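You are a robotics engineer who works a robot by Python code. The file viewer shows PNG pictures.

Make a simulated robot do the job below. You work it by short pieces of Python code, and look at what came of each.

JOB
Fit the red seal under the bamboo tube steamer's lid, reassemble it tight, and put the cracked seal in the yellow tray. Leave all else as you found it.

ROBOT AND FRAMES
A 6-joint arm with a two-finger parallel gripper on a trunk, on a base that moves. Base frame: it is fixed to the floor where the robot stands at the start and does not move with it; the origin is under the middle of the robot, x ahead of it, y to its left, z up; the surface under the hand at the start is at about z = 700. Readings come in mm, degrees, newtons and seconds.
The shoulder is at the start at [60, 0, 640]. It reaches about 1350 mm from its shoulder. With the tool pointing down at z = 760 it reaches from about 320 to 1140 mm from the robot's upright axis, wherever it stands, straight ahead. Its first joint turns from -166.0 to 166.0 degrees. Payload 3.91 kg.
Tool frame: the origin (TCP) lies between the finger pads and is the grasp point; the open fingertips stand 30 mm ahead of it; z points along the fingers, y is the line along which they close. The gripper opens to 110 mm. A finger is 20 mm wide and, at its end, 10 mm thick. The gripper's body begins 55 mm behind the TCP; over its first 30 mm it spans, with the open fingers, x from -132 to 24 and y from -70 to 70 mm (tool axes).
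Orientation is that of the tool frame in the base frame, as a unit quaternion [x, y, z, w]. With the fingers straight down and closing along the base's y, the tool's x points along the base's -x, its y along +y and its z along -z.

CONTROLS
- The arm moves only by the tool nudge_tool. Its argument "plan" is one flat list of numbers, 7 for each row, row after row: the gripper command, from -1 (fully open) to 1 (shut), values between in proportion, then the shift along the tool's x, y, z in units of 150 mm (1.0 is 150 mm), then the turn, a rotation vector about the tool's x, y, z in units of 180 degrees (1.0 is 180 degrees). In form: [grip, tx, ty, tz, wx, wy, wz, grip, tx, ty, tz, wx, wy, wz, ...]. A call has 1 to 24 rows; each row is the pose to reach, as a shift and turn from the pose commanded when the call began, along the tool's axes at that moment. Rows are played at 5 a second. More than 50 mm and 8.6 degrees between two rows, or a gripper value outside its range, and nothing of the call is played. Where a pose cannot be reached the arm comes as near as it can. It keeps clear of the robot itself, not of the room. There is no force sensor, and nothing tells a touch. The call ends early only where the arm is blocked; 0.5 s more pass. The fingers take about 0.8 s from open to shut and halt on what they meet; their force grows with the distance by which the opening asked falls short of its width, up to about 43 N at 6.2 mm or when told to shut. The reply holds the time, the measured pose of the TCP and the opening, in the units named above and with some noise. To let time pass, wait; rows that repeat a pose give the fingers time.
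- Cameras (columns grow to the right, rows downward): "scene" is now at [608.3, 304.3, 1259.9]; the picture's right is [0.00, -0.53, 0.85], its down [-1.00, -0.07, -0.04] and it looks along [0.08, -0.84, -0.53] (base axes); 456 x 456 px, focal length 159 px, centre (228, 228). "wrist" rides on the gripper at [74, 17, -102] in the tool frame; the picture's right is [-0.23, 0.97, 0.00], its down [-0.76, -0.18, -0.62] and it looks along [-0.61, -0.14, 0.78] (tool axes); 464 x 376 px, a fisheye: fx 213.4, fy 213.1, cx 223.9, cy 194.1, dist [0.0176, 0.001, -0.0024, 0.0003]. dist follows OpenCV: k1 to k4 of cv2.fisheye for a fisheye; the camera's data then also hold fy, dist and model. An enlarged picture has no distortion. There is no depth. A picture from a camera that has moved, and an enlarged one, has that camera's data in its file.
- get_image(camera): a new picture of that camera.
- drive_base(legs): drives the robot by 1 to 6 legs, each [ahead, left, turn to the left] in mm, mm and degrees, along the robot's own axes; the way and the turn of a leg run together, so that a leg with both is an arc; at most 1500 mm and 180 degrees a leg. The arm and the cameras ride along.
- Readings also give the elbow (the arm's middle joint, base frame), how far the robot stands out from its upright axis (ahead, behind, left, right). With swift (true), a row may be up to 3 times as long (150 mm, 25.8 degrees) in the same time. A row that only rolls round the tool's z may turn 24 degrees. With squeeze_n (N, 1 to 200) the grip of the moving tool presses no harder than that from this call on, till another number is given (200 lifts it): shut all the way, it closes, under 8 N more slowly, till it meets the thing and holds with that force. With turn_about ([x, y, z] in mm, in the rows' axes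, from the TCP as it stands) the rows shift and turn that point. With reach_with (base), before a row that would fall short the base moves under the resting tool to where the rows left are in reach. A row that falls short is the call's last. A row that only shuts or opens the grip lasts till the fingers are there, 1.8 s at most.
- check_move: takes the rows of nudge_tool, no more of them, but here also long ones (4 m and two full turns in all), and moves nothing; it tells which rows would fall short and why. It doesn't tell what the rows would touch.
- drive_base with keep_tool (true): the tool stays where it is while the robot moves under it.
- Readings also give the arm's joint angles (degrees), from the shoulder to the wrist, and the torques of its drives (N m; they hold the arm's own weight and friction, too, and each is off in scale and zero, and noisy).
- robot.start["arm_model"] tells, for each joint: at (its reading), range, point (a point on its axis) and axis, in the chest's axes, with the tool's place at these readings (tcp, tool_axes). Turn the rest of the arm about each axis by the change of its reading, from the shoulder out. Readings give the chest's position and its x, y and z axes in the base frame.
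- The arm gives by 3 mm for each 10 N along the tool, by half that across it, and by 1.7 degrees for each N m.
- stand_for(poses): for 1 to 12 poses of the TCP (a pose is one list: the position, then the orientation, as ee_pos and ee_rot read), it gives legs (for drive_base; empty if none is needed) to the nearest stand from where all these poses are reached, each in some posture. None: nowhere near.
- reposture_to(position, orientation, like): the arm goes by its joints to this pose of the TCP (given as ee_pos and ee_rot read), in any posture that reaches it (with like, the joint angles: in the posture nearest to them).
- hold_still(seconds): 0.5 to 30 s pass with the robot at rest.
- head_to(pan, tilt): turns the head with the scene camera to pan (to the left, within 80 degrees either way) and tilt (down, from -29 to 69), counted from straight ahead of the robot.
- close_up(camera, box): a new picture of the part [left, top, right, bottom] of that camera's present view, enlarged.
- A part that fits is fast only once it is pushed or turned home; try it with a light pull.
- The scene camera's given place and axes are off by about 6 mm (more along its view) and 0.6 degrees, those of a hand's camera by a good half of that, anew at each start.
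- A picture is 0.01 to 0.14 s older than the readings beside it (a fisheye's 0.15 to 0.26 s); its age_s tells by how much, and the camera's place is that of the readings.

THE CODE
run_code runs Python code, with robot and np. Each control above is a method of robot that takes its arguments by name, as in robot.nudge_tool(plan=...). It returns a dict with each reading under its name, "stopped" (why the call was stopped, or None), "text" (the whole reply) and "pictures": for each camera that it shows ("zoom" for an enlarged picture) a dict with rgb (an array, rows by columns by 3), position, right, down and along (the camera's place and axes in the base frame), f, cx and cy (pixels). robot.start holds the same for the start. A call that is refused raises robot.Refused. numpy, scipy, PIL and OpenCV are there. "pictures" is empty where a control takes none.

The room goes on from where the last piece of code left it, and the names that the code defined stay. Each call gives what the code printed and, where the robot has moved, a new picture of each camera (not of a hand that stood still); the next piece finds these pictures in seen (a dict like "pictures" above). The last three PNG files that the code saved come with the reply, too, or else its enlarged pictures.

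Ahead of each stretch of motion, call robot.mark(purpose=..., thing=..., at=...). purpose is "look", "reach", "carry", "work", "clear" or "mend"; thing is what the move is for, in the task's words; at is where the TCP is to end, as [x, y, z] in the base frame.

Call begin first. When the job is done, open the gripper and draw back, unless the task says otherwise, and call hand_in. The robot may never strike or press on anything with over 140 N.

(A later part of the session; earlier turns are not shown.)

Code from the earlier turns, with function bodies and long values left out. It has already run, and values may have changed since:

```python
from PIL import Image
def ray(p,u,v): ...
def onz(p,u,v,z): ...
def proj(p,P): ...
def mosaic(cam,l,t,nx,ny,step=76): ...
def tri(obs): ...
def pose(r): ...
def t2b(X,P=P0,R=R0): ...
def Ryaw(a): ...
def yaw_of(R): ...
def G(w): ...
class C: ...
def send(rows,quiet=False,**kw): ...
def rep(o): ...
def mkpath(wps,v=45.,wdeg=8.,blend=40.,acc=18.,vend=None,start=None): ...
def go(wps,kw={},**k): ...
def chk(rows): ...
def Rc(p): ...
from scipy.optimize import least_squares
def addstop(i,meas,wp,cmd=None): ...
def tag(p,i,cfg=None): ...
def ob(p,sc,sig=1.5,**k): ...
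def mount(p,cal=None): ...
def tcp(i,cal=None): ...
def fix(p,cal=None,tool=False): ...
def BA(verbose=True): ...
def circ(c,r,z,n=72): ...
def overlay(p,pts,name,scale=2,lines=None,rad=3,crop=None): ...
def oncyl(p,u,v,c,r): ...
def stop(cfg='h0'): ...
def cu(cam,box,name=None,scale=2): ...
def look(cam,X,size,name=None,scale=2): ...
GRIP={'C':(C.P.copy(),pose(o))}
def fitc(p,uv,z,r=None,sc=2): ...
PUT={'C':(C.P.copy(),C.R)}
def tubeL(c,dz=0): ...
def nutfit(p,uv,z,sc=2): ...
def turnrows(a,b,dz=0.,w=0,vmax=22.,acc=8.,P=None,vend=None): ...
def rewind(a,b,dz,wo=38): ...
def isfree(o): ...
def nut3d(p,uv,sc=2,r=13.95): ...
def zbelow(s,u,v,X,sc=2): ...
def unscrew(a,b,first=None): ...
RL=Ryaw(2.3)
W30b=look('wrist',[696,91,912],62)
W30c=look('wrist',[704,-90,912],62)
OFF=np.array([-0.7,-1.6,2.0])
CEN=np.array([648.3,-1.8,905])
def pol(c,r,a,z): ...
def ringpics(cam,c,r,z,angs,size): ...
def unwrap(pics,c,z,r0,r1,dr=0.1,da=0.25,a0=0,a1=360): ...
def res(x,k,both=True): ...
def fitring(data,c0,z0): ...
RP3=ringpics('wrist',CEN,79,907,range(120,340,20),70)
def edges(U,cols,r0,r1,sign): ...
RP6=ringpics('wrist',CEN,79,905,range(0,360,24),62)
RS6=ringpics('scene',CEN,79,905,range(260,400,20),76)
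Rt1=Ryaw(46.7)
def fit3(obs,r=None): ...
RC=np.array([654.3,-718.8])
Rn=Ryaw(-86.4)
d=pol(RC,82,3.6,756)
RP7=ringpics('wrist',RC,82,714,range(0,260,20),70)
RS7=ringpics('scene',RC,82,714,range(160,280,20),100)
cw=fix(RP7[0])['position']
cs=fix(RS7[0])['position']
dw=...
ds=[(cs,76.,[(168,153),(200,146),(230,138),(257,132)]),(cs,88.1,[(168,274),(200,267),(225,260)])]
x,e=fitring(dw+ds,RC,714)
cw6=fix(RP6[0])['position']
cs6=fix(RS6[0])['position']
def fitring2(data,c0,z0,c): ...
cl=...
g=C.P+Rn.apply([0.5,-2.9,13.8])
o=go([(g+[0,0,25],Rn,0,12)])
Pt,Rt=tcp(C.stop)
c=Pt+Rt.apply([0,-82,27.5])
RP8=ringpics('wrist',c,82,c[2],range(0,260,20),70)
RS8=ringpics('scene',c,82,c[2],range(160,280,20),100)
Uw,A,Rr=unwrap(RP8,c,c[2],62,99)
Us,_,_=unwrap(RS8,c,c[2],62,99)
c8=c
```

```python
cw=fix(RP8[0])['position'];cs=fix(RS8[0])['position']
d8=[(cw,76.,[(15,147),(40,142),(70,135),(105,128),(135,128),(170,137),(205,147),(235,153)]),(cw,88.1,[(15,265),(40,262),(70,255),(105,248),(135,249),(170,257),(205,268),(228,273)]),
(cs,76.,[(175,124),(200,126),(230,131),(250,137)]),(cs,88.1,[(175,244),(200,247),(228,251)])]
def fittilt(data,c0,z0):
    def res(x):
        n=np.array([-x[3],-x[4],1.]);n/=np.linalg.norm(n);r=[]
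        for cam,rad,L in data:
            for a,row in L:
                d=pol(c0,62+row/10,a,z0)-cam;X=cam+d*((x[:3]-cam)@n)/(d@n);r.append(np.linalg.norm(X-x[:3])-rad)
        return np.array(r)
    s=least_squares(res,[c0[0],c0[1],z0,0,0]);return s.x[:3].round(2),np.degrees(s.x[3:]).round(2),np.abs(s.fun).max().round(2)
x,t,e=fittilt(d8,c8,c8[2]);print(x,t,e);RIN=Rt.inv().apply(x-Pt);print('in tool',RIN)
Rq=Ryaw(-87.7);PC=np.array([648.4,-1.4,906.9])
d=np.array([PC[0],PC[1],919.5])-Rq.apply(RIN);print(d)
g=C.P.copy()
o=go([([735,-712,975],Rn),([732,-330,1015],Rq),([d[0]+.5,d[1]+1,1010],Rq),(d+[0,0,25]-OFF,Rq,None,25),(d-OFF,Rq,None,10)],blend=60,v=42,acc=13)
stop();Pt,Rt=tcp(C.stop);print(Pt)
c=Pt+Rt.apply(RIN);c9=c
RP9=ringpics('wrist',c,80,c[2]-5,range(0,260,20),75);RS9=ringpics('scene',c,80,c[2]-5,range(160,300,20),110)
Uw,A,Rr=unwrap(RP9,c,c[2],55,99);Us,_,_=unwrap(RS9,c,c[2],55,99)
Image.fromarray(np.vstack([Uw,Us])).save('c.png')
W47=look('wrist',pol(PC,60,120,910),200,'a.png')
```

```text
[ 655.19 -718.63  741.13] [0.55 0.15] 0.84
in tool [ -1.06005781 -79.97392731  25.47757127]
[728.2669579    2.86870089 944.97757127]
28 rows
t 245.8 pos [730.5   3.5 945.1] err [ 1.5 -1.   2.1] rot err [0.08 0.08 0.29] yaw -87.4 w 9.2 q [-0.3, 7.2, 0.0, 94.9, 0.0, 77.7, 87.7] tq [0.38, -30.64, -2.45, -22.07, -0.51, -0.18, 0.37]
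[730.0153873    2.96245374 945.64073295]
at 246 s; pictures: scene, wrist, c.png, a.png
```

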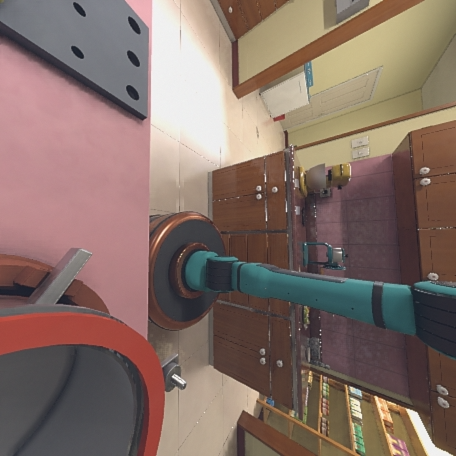

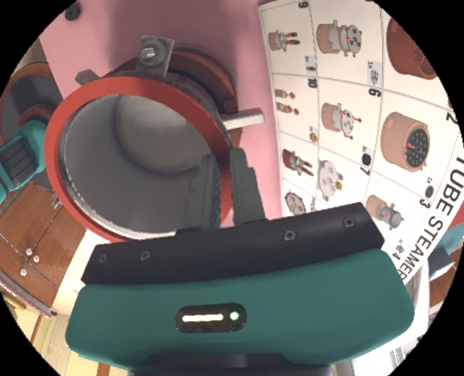

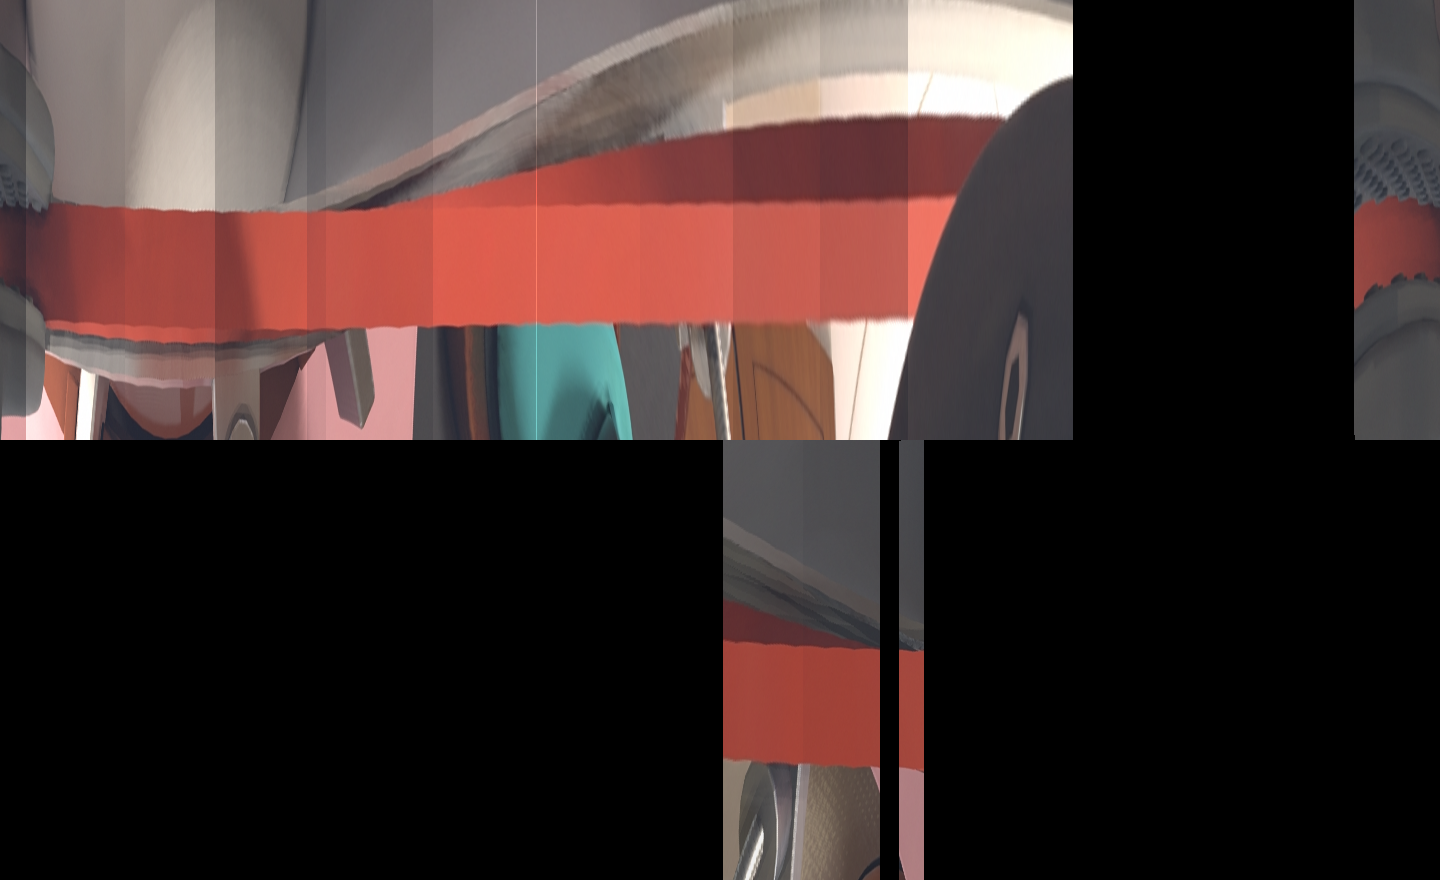

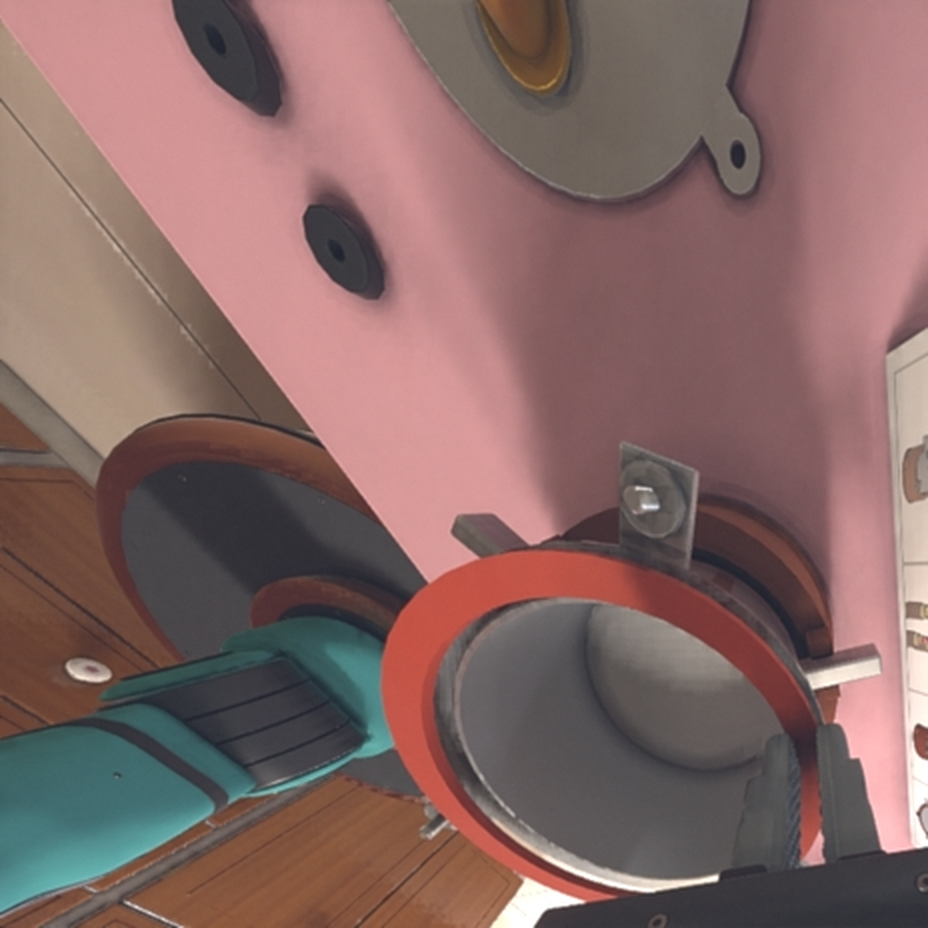

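```python
RP9b=ringpics('wrist',PC,78,906,range(0,300,20),70)
Uw,A,Rr=unwrap(RP9b,PC,906.9,62,99);Us,_,_=unwrap(RS9,PC,906.9,62,99)
U=np.vstack([Uw,Us]).astype(float);Image.fromarray(np.clip(255*(U/255)**.8,0,255).astype(np.uint8)).save('c.png')
cw=fix(RP9[0])['position'];cs=fix(RS9[0])['position']
sh=lambda L:[(a,r-70) for a,r in L]
dw=[(cw,76.,sh([(15,203),(40,211),(75,212),(105,208),(135,206),(170,203),(205,201),(235,196)])),(cw,88.1,sh([(15,321),(40,329),(75,329),(105,326),(135,323),(170,323),(205,320),(226,318)]))]
x,e=fitring(dw,c9,c9[2]);print(x,e,Rt.inv().apply(x-Pt).round(2));x,t,e=fittilt(dw,c9,c9[2]);print(x,t,e,Rt.inv().apply(x-Pt).round(2))
W47b=look('wrist',pol(PC,104,62.3,912),62,'a.png');W47c=look('wrist',pol(PC,104,182.3,915),62,'b.png');S47=look('scene',pol(PC,104,182.3,915),62)
```

```text
[649.34  -1.87 918.87] 0.38 [ -1.21 -80.81  26.78]
[648.6   -1.81 917.6 ] [-0.54 -0.45] 0.17 [ -1.12 -81.55  28.05]
at 246 s; pictures: c.png, a.png, b.png
```

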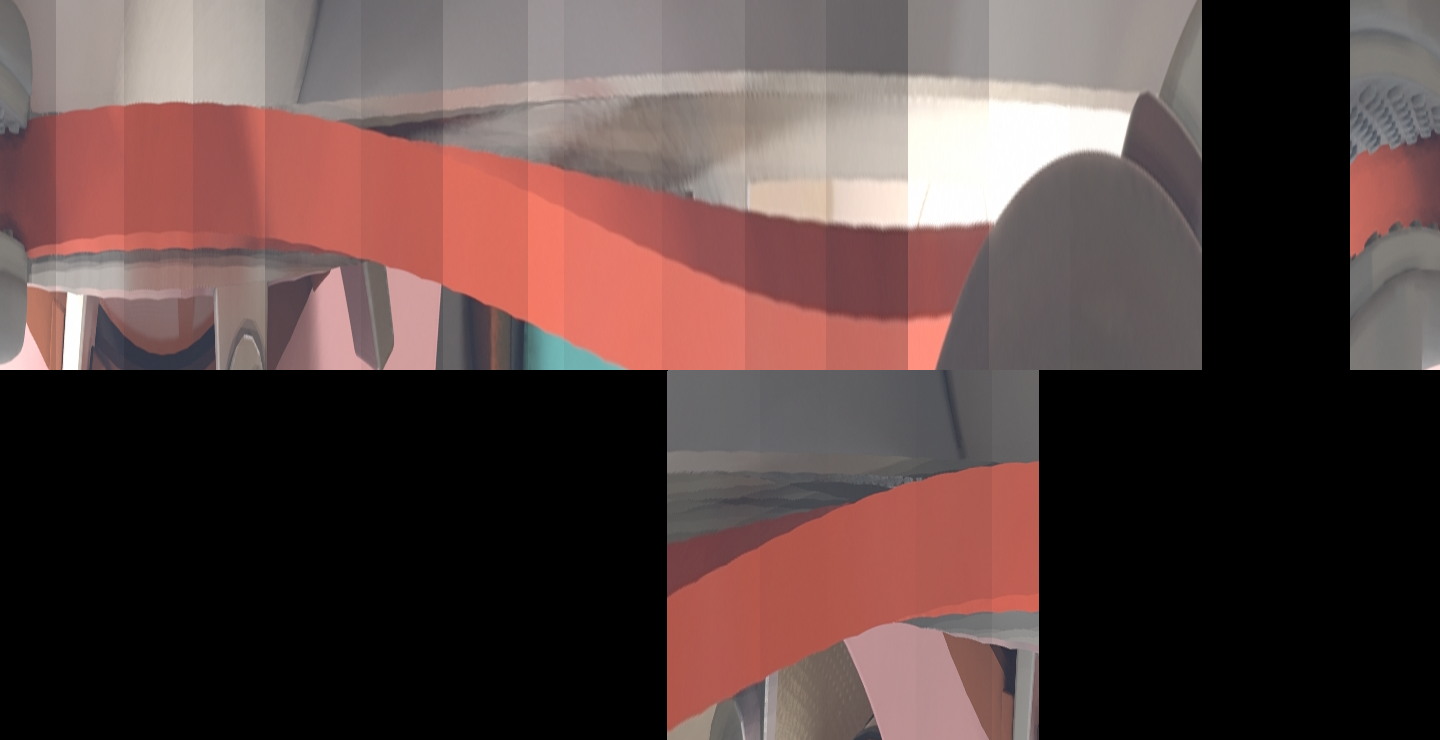

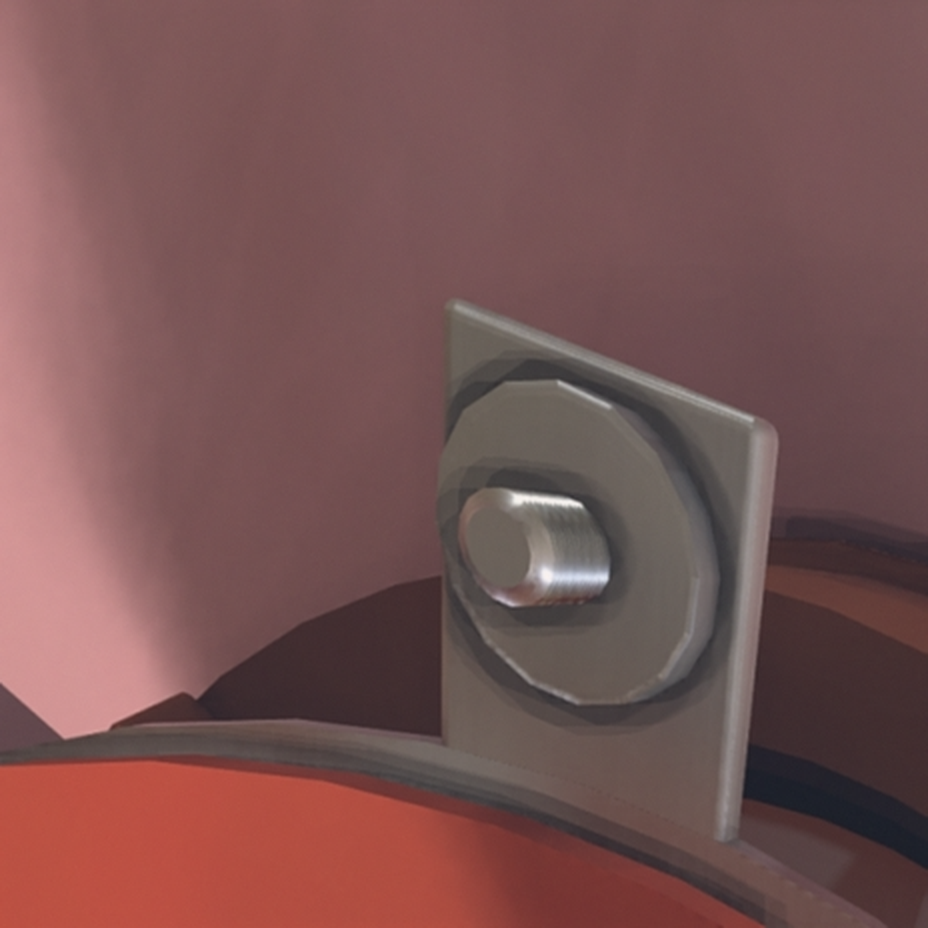

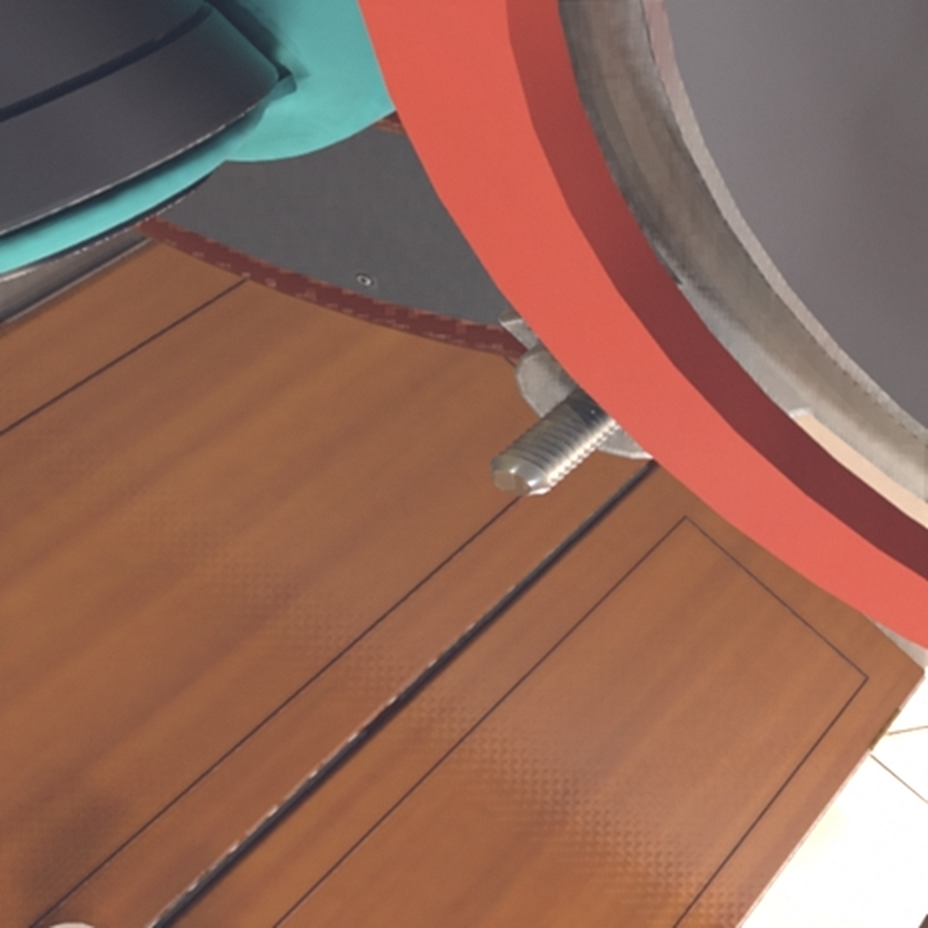

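```python
dl=[(cw,72.,[(75,103),(100,94),(125,85),(160,75),(195,71),(230,74),(260,84),(283,91)]),(cw,74.1,[(90,119),(115,109),(140,100),(195,93),(230,96),(260,104),(280,111)])]
x,e=fitring(dl,PC,906.9);print('lip',x,e,Rt.inv().apply(x-Pt).round(2));XL=x
x2,e=fitring(dl+[(cs,72.,[(170,81),(200,82),(225,86)])],PC,906.9);print('lip2',x2,e)
w=fix(W47b);print('stud2',onz(w,499/2,547/2,x[2]+14.6).round(2),'spacer',fitc(w,[(557,380),(500,381),(455,420),(440,500),(470,620),(560,698),(640,700),(692,640),(698,560),(660,455),(610,402)],x[2]+1.4),pol(x,104,62.3,0).round(2))
# same wrist-only method at the old seal's first pinch, for comparison
c2=fix(RP3[0])['position'];P_,R_=tcp(RP3[0]['stop'])
x,e=fitring([(c2,72.,[(150,118),(170,118),(200,110),(230,94),(260,76),(290,60),(320,52),(345,53)])],CEN,908.3);print('lip at touch',R_.inv().apply(x-P_).round(2),e)
```

```text
lip [649.49  -1.71 905.38] 0.11 [ -1.07 -80.65  40.27]
lip2 [649.89  -1.47 905.71] 0.51
stud2 [697.63  90.56 919.98] spacer (array([697.99,  90.44,   8.99]), np.float64(0.26)) [697.83  90.37   0.  ]
lip at touch [  0.65 -81.71  31.48] 0.13
at 246 s; pictures: none, as the robot has not moved
```

```python
robot.mark(purpose='carry',thing='red seal',at=[730.5,3,937])
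g=C.P+[0.5,0.1,0]
o=send([(g+[0,0,-3],Rq,0),(g+[0,0,-6],Rq,0),(g+[0,0,-8.7],Rq,0)])
stop();Pt,Rt=tcp(C.stop)
RP10=ringpics('wrist',PC,80,908,range(0,260,20),70)
U1,A,Rr=unwrap(RP10,PC,908.3,62,99)
print(o['joint torques'])
assert o['joint torques'][3]<-18
o=send([(C.P.copy(),Rq,18)])
stop();Pt,Rt=tcp(C.stop)
RP11=ringpics('wrist',PC,80,908,range(0,280,20),70)
U2,A,Rr=unwrap(RP11,PC,908.3,62,99)
Image.fromarray(np.vstack([U1,U2])).save('c.png');W48=look('wrist',Pt-[0,0,31],80,'a.png')
```

```text
t 246.7 pos [730.3   3.3 937.5] err [ 0.8 -1.3  3.2] rot err [ 0.08 -0.08  0.29] yaw -87.4 w 9.2 q [-0.3, 7.4, 0.0, 95.5, 0.0, 76.9, 87.7] tq [1.06, -30.58, -2.25, -19.77, -0.33, -0.11, 0.39]
[1.06, -30.58, -2.25, -19.77, -0.33, -0.11, 0.39]
t 247.3 pos [730.    3.2 937.1] err [ 0.5 -1.4  2.8] rot err [ 0.    0.   -0.19] yaw -87.9 w 18.6 q [-0.3, 7.4, 0.0, 95.5, 0.0, 76.9, 88.2] tq [0.88, -30.18, -2.59, -21.55, -0.39, -0.37, 0.46]
at 247 s; pictures: scene, wrist, c.png, a.png
```

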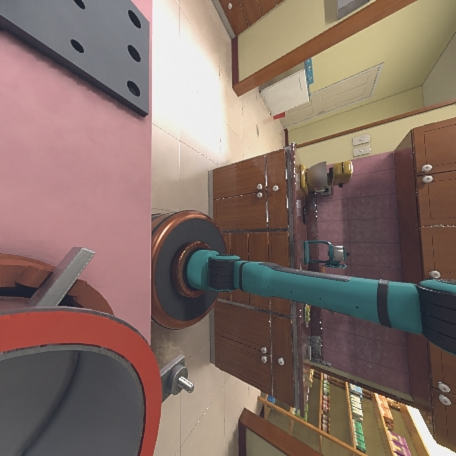

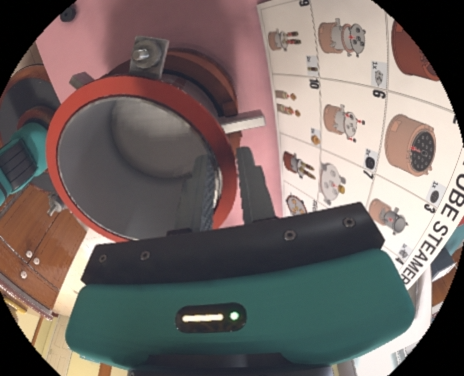

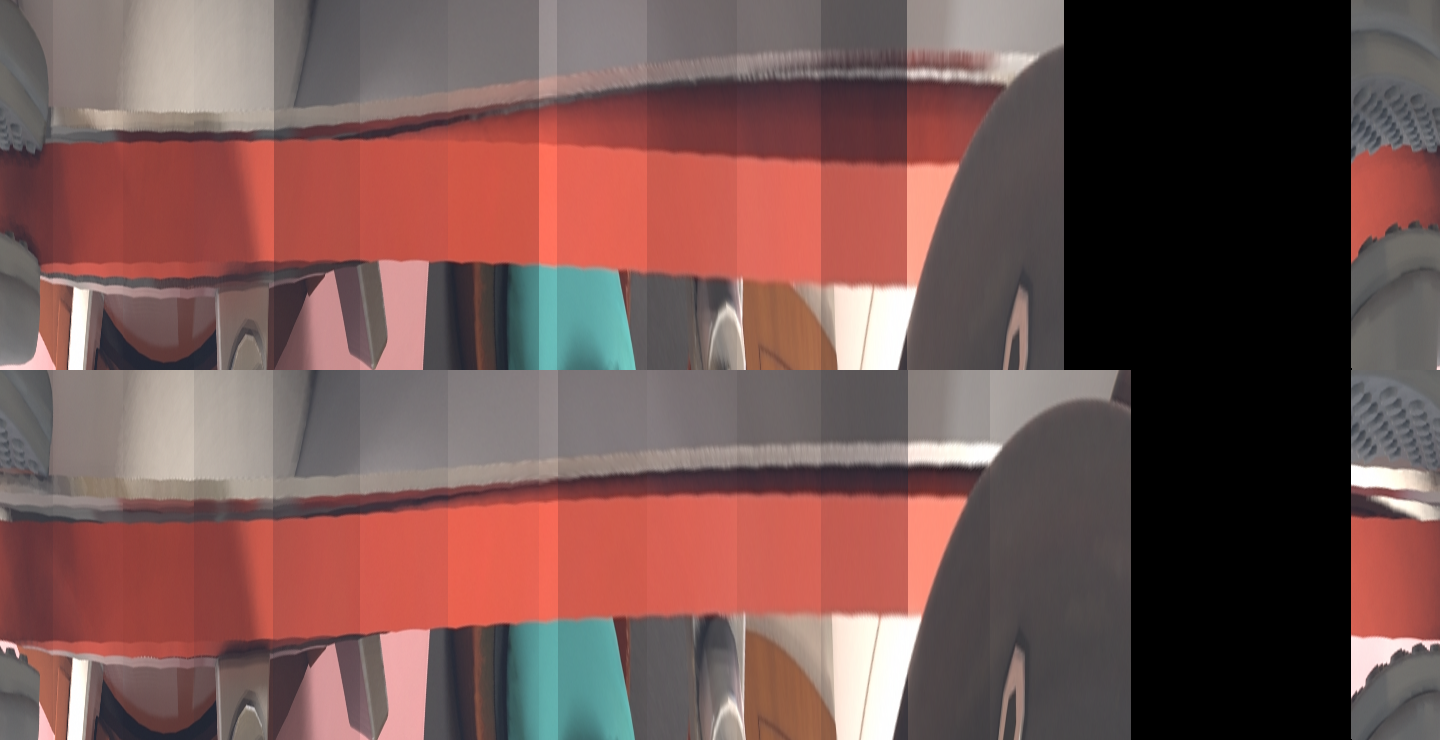

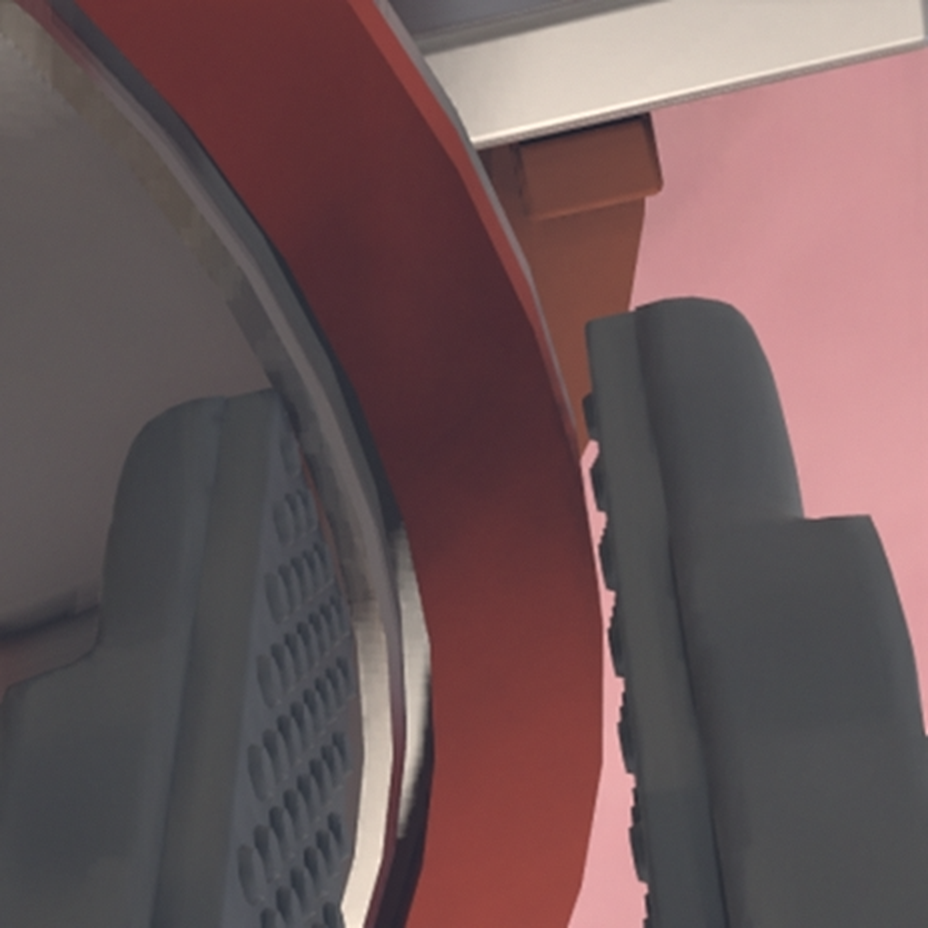

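```python
cw=fix(RP11[0])['position']
dr=[(cw,76.,[(5,151),(30,152),(60,149),(90,143),(120,135),(150,127),(190,123),(230,124),(345,148)]),(cw,88.1,[(15,271),(45,271),(75,267),(110,258),(150,248),(190,244),(225,244),(345,268)])]
print('seal',fitring(dr,PC,908.3),fittilt(dr,PC,908.3))
print('lip',fitring([(cw,72.,[(20,108),(50,109),(80,106),(110,96),(150,82),(190,73),(225,72),(245,74),(345,100)])],PC,908.3))
W48b=look('wrist',pol(PC,104,62.3,912),62,'a.png');W48c=look('wrist',pol(PC,104,182.3,915),62,'b.png');S48=look('scene',pol(PC,95,182.3,912),90,'c.png')
```

```text
seal (array([649.35,  -1.15, 907.75]), np.float64(0.12)) (array([649.31,  -1.15, 907.63]), array([-0.05, -0.07]), np.float64(0.08))
lip (array([648.6 ,  -1.33, 906.45]), np.float64(0.16))
at 247 s; pictures: a.png, b.png, c.png
```

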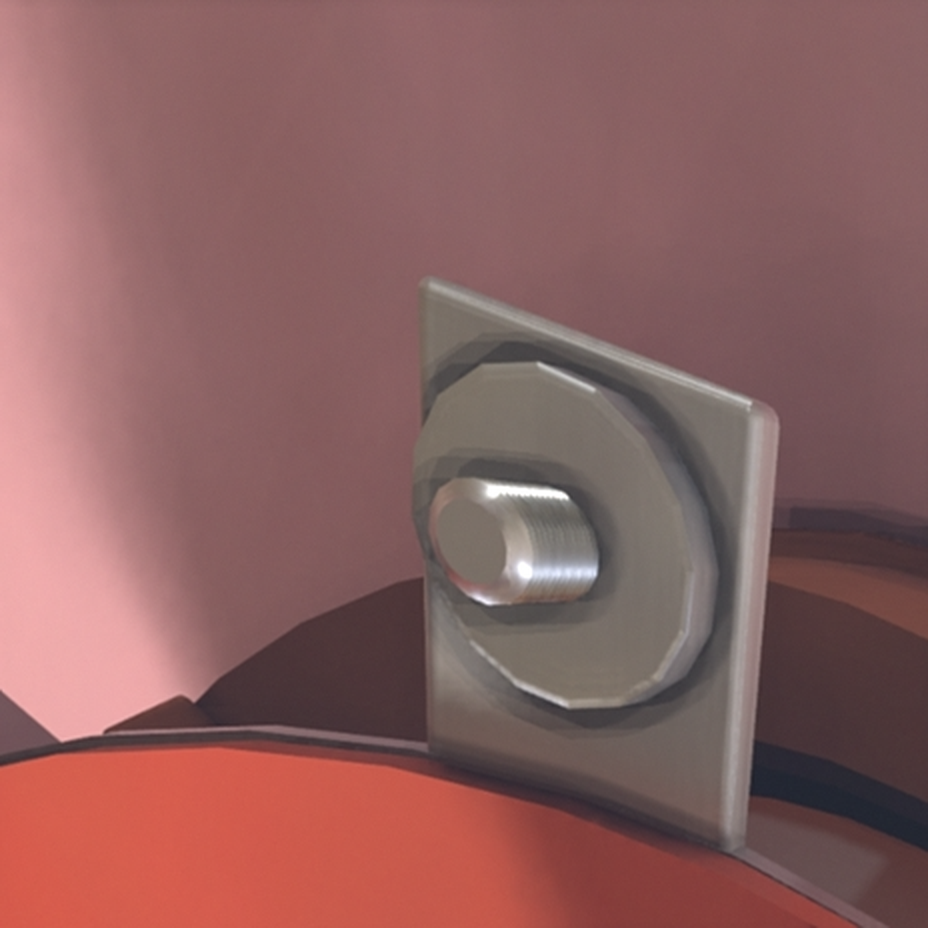

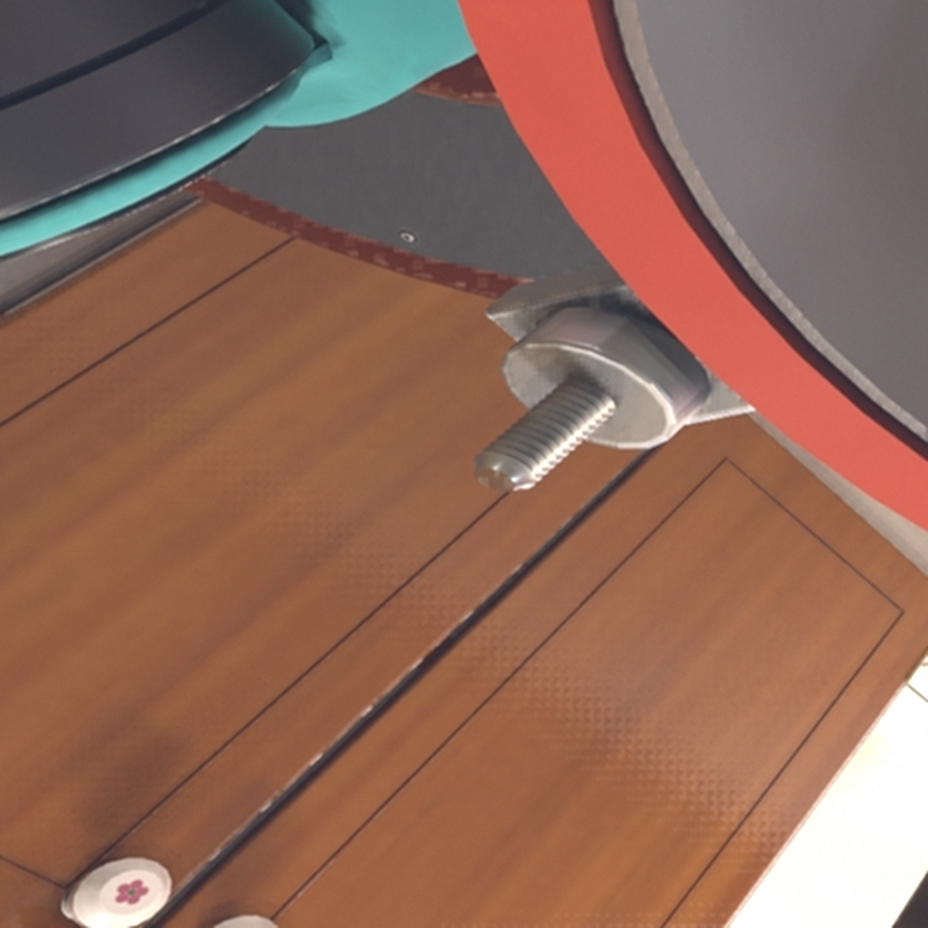

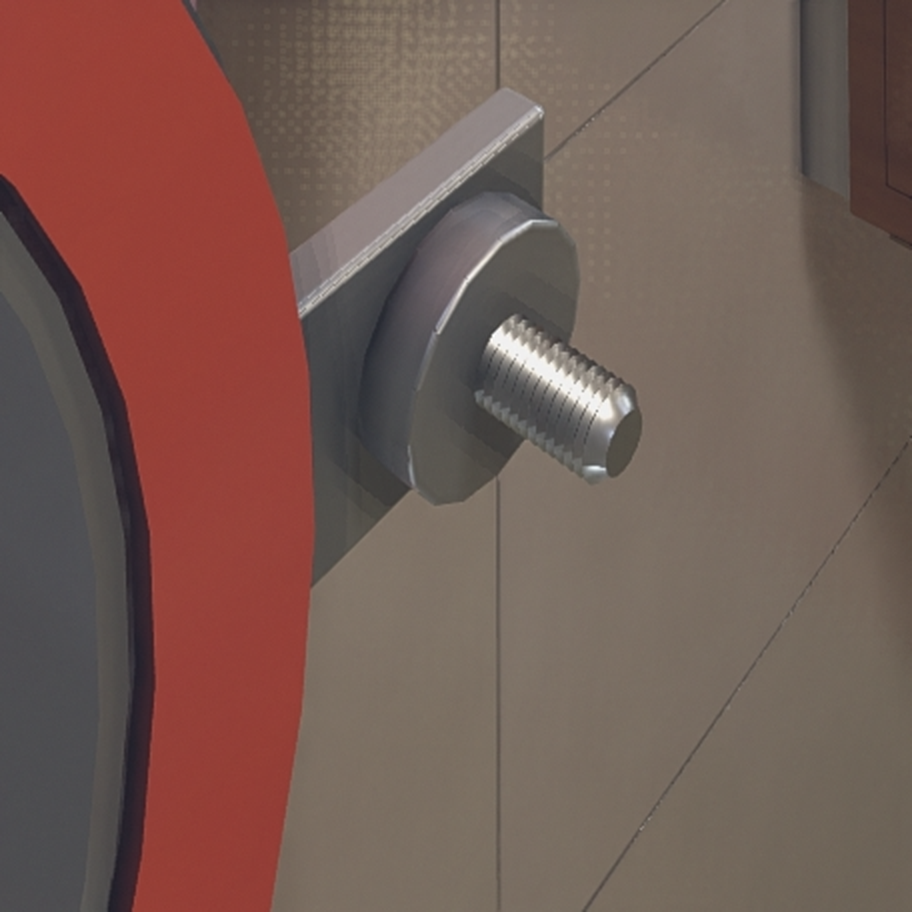

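```python
robot.mark(purpose='clear',thing='red seal',at=[730,3,1000])
g=C.P.copy();pl=PUT['lid'][0]+[0,0,0.5]
robot.mark(purpose='reach',thing='lid',at=[680,310.5,735.5])
o=go([(g+[0,0,14],Rq,18,12),(g+[0,0,80],Ryaw(-82),24),([690,285,990],Ryaw(-15),44),(pl+[0,0,130],RL,44),(pl+[0,0,50],RL,44,30),(pl,RL,44,15)],blend=45)
stop();Pt,Rt=tcp(C.stop);print(Pt)
W49=look('wrist',Pt-[2,0,13],190,'a.png')
```

```text
21 rows
t 252.0 pos [680.9 310.6 736.5] err [ 0.2 -1.   3. ] rot err [-0.34 -0.12 -0.24] yaw 2.1 w 44.5 q [-26.7, 15.5, 0.0, 106.9, -0.4, 57.4, 24.8] tq [0.55, -36.66, -2.13, -19.6, -0.42, -0.35, 0.41]
[680.70336002 310.39006411 736.57113869]
at 252 s; pictures: scene, wrist, a.png
```

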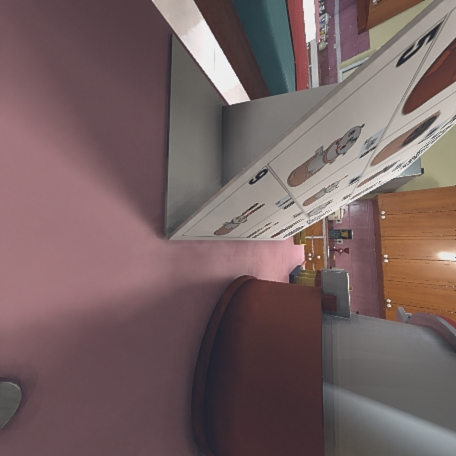

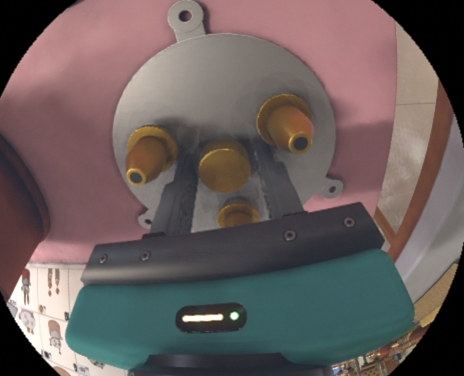

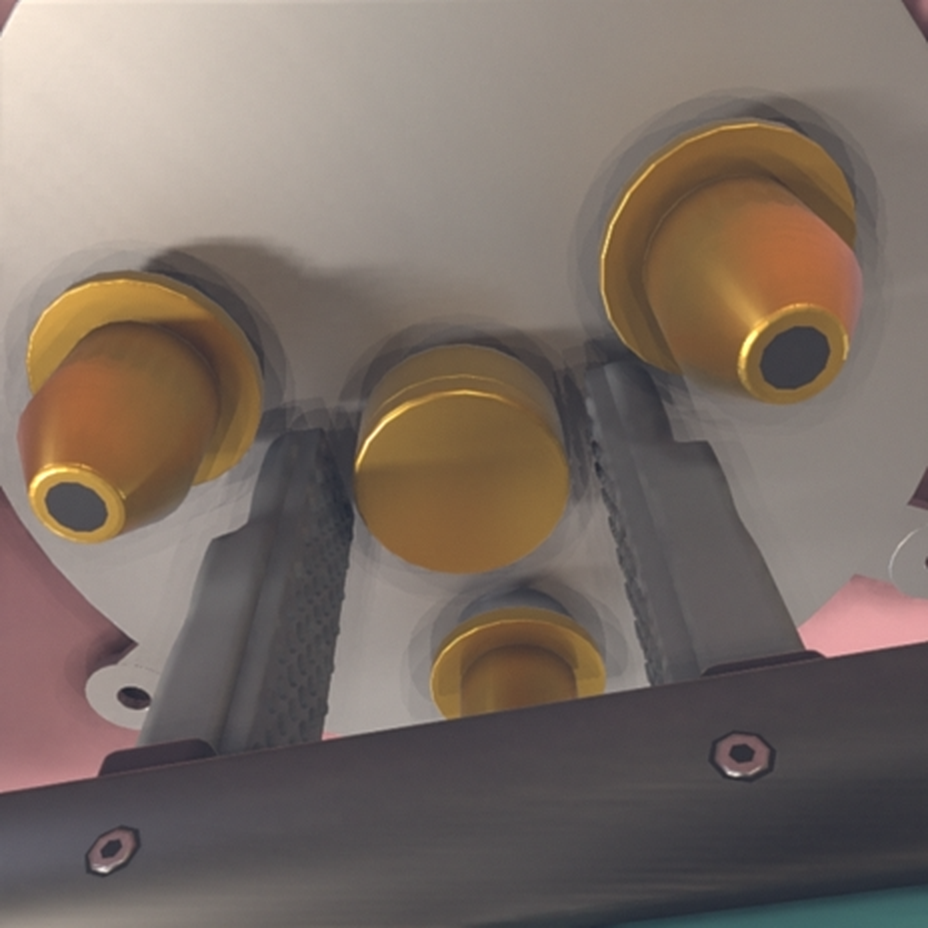

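```python
g=C.P+[0,0,-1.0]
o=send([(g,RL,41),(g,RL,0)])
robot.mark(purpose='carry',thing='lid',at=[650,-1.5,946])
h=GRIP['lid'][0]+[0,0,20.5]
o=go([(g+[0,0,60],RL,0,25),([676,300,1005],RL),(h+[0,10,50],RL),(h+[0,0,18],RL,None,20),(h,RL,None,9)],blend=45,v=40,acc=13)
stop();Pt,Rt=tcp(C.stop);print(Pt)
W50a=look('wrist',[544,-5.5,925],62,'a.png');W50b=look('wrist',[696.5,90,922],62,'b.png');W50c=look('wrist',[703.5,-90,922],62,'c.png');S50=look('scene',[703.5,-90,922],110)
```

```text
t 252.7 pos [681.2 310.3 736.2] err [ 0.5 -1.3  3.7] rot err [-0.11 -0.   -0.12] yaw 2.2 w 35.2 q [-26.6, 15.6, 0.0, 106.9, -0.2, 57.3, 24.6] tq [1.13, -34.13, -2.44, -18.62, -0.53, -0.76, 0.24]
20 rows
t 257.2 pos [651.6   1.2 966.9] err [0.4 0.  3. ] rot err [-0.23 -0.   -0.12] yaw 2.2 w 35.2 q [-0.1, -0.5, 0.0, 101.6, -0.2, 78.6, -2.0] tq [1.27, -25.53, -2.54, -24.74, -0.36, -0.42, 0.39]
[650.80270392   1.08198423 965.98374135]
at 257 s; pictures: scene, wrist, a.png, b.png, c.png
```

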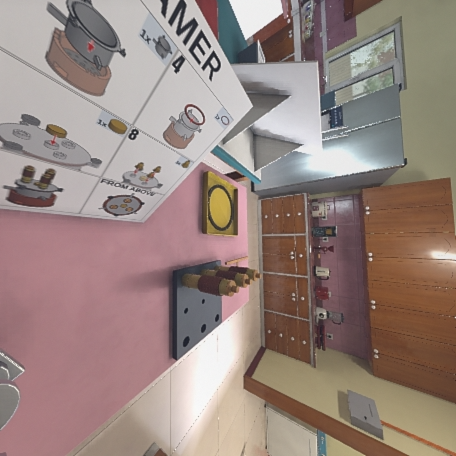

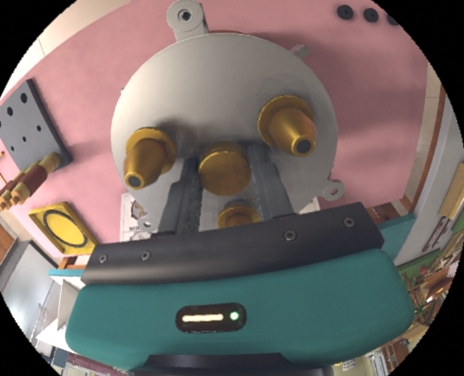

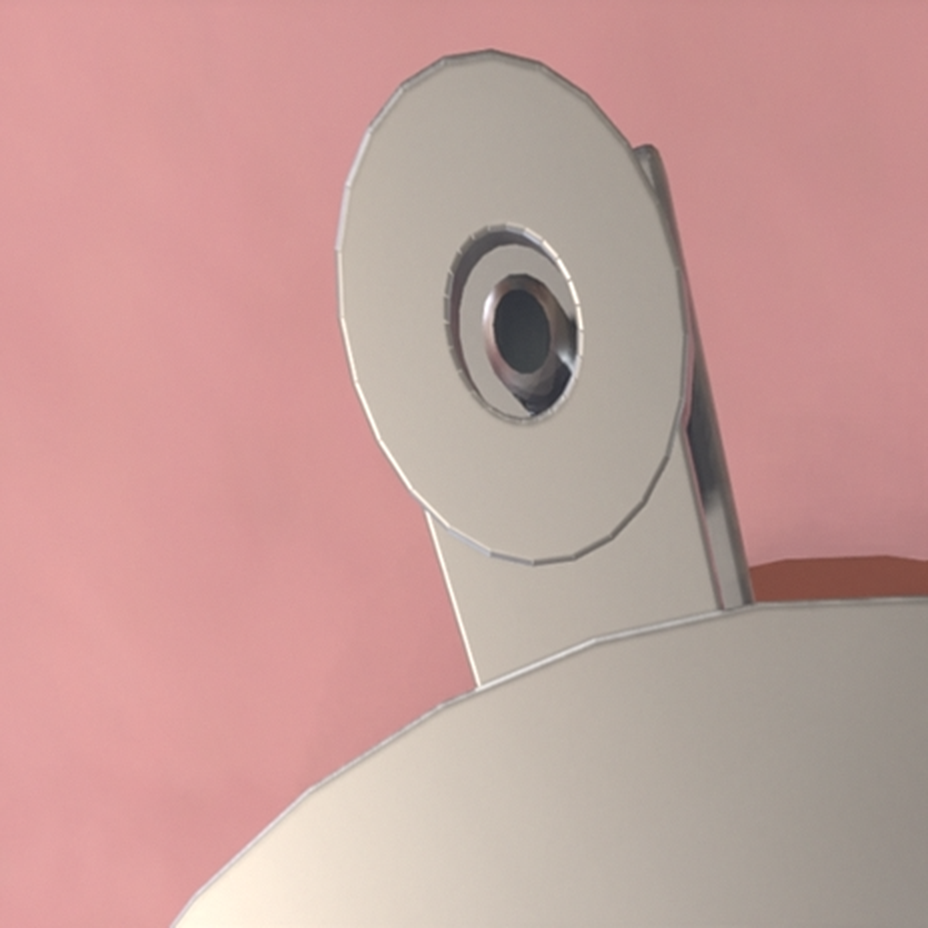

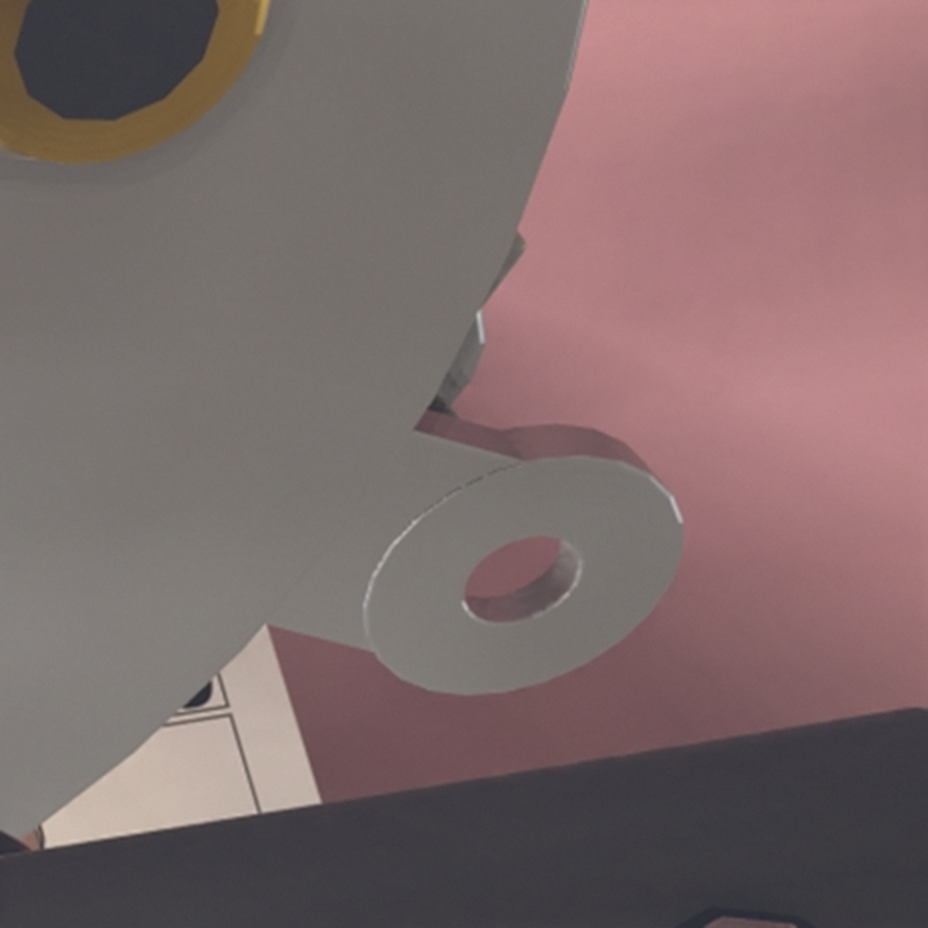

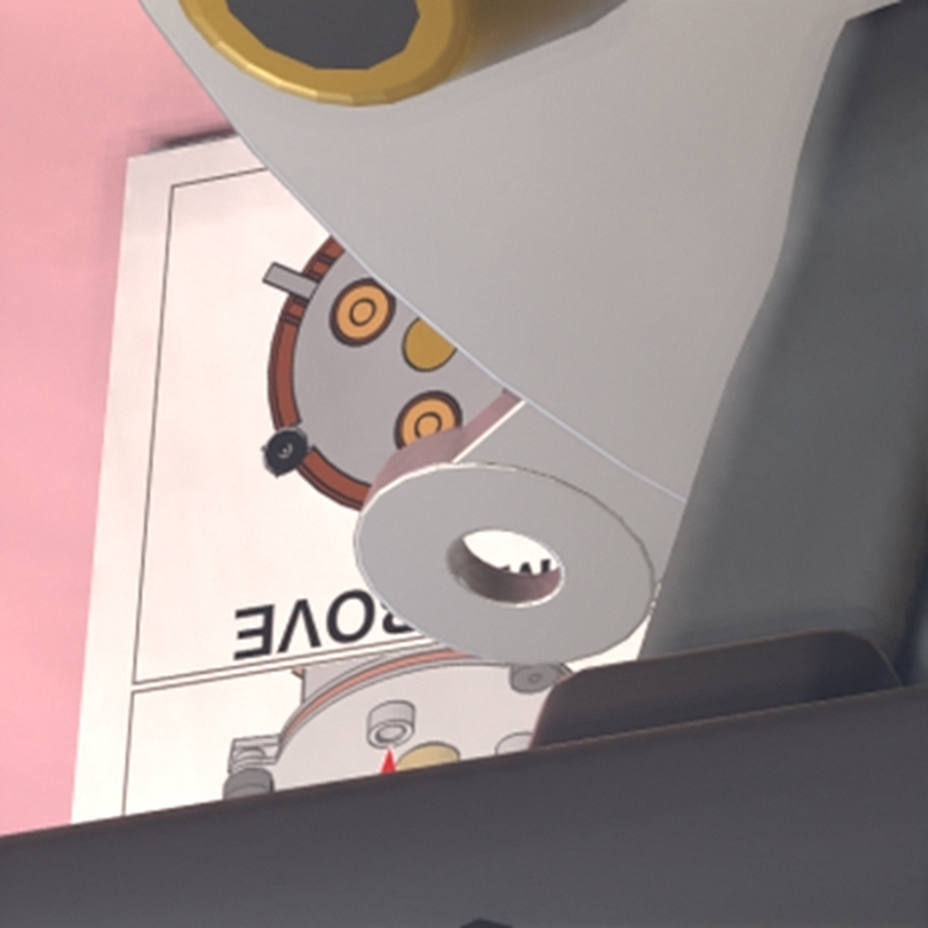

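```python
Image.fromarray(W30b['rgb']).resize((928,928),Image.LANCZOS).save('a.png');Image.fromarray(W30c['rgb']).resize((928,928),Image.LANCZOS).save('b.png')
S50=cu('scene',[0,335,76,411],'c.png')
```

```text
at 257 s; pictures: a.png, b.png, c.png
```

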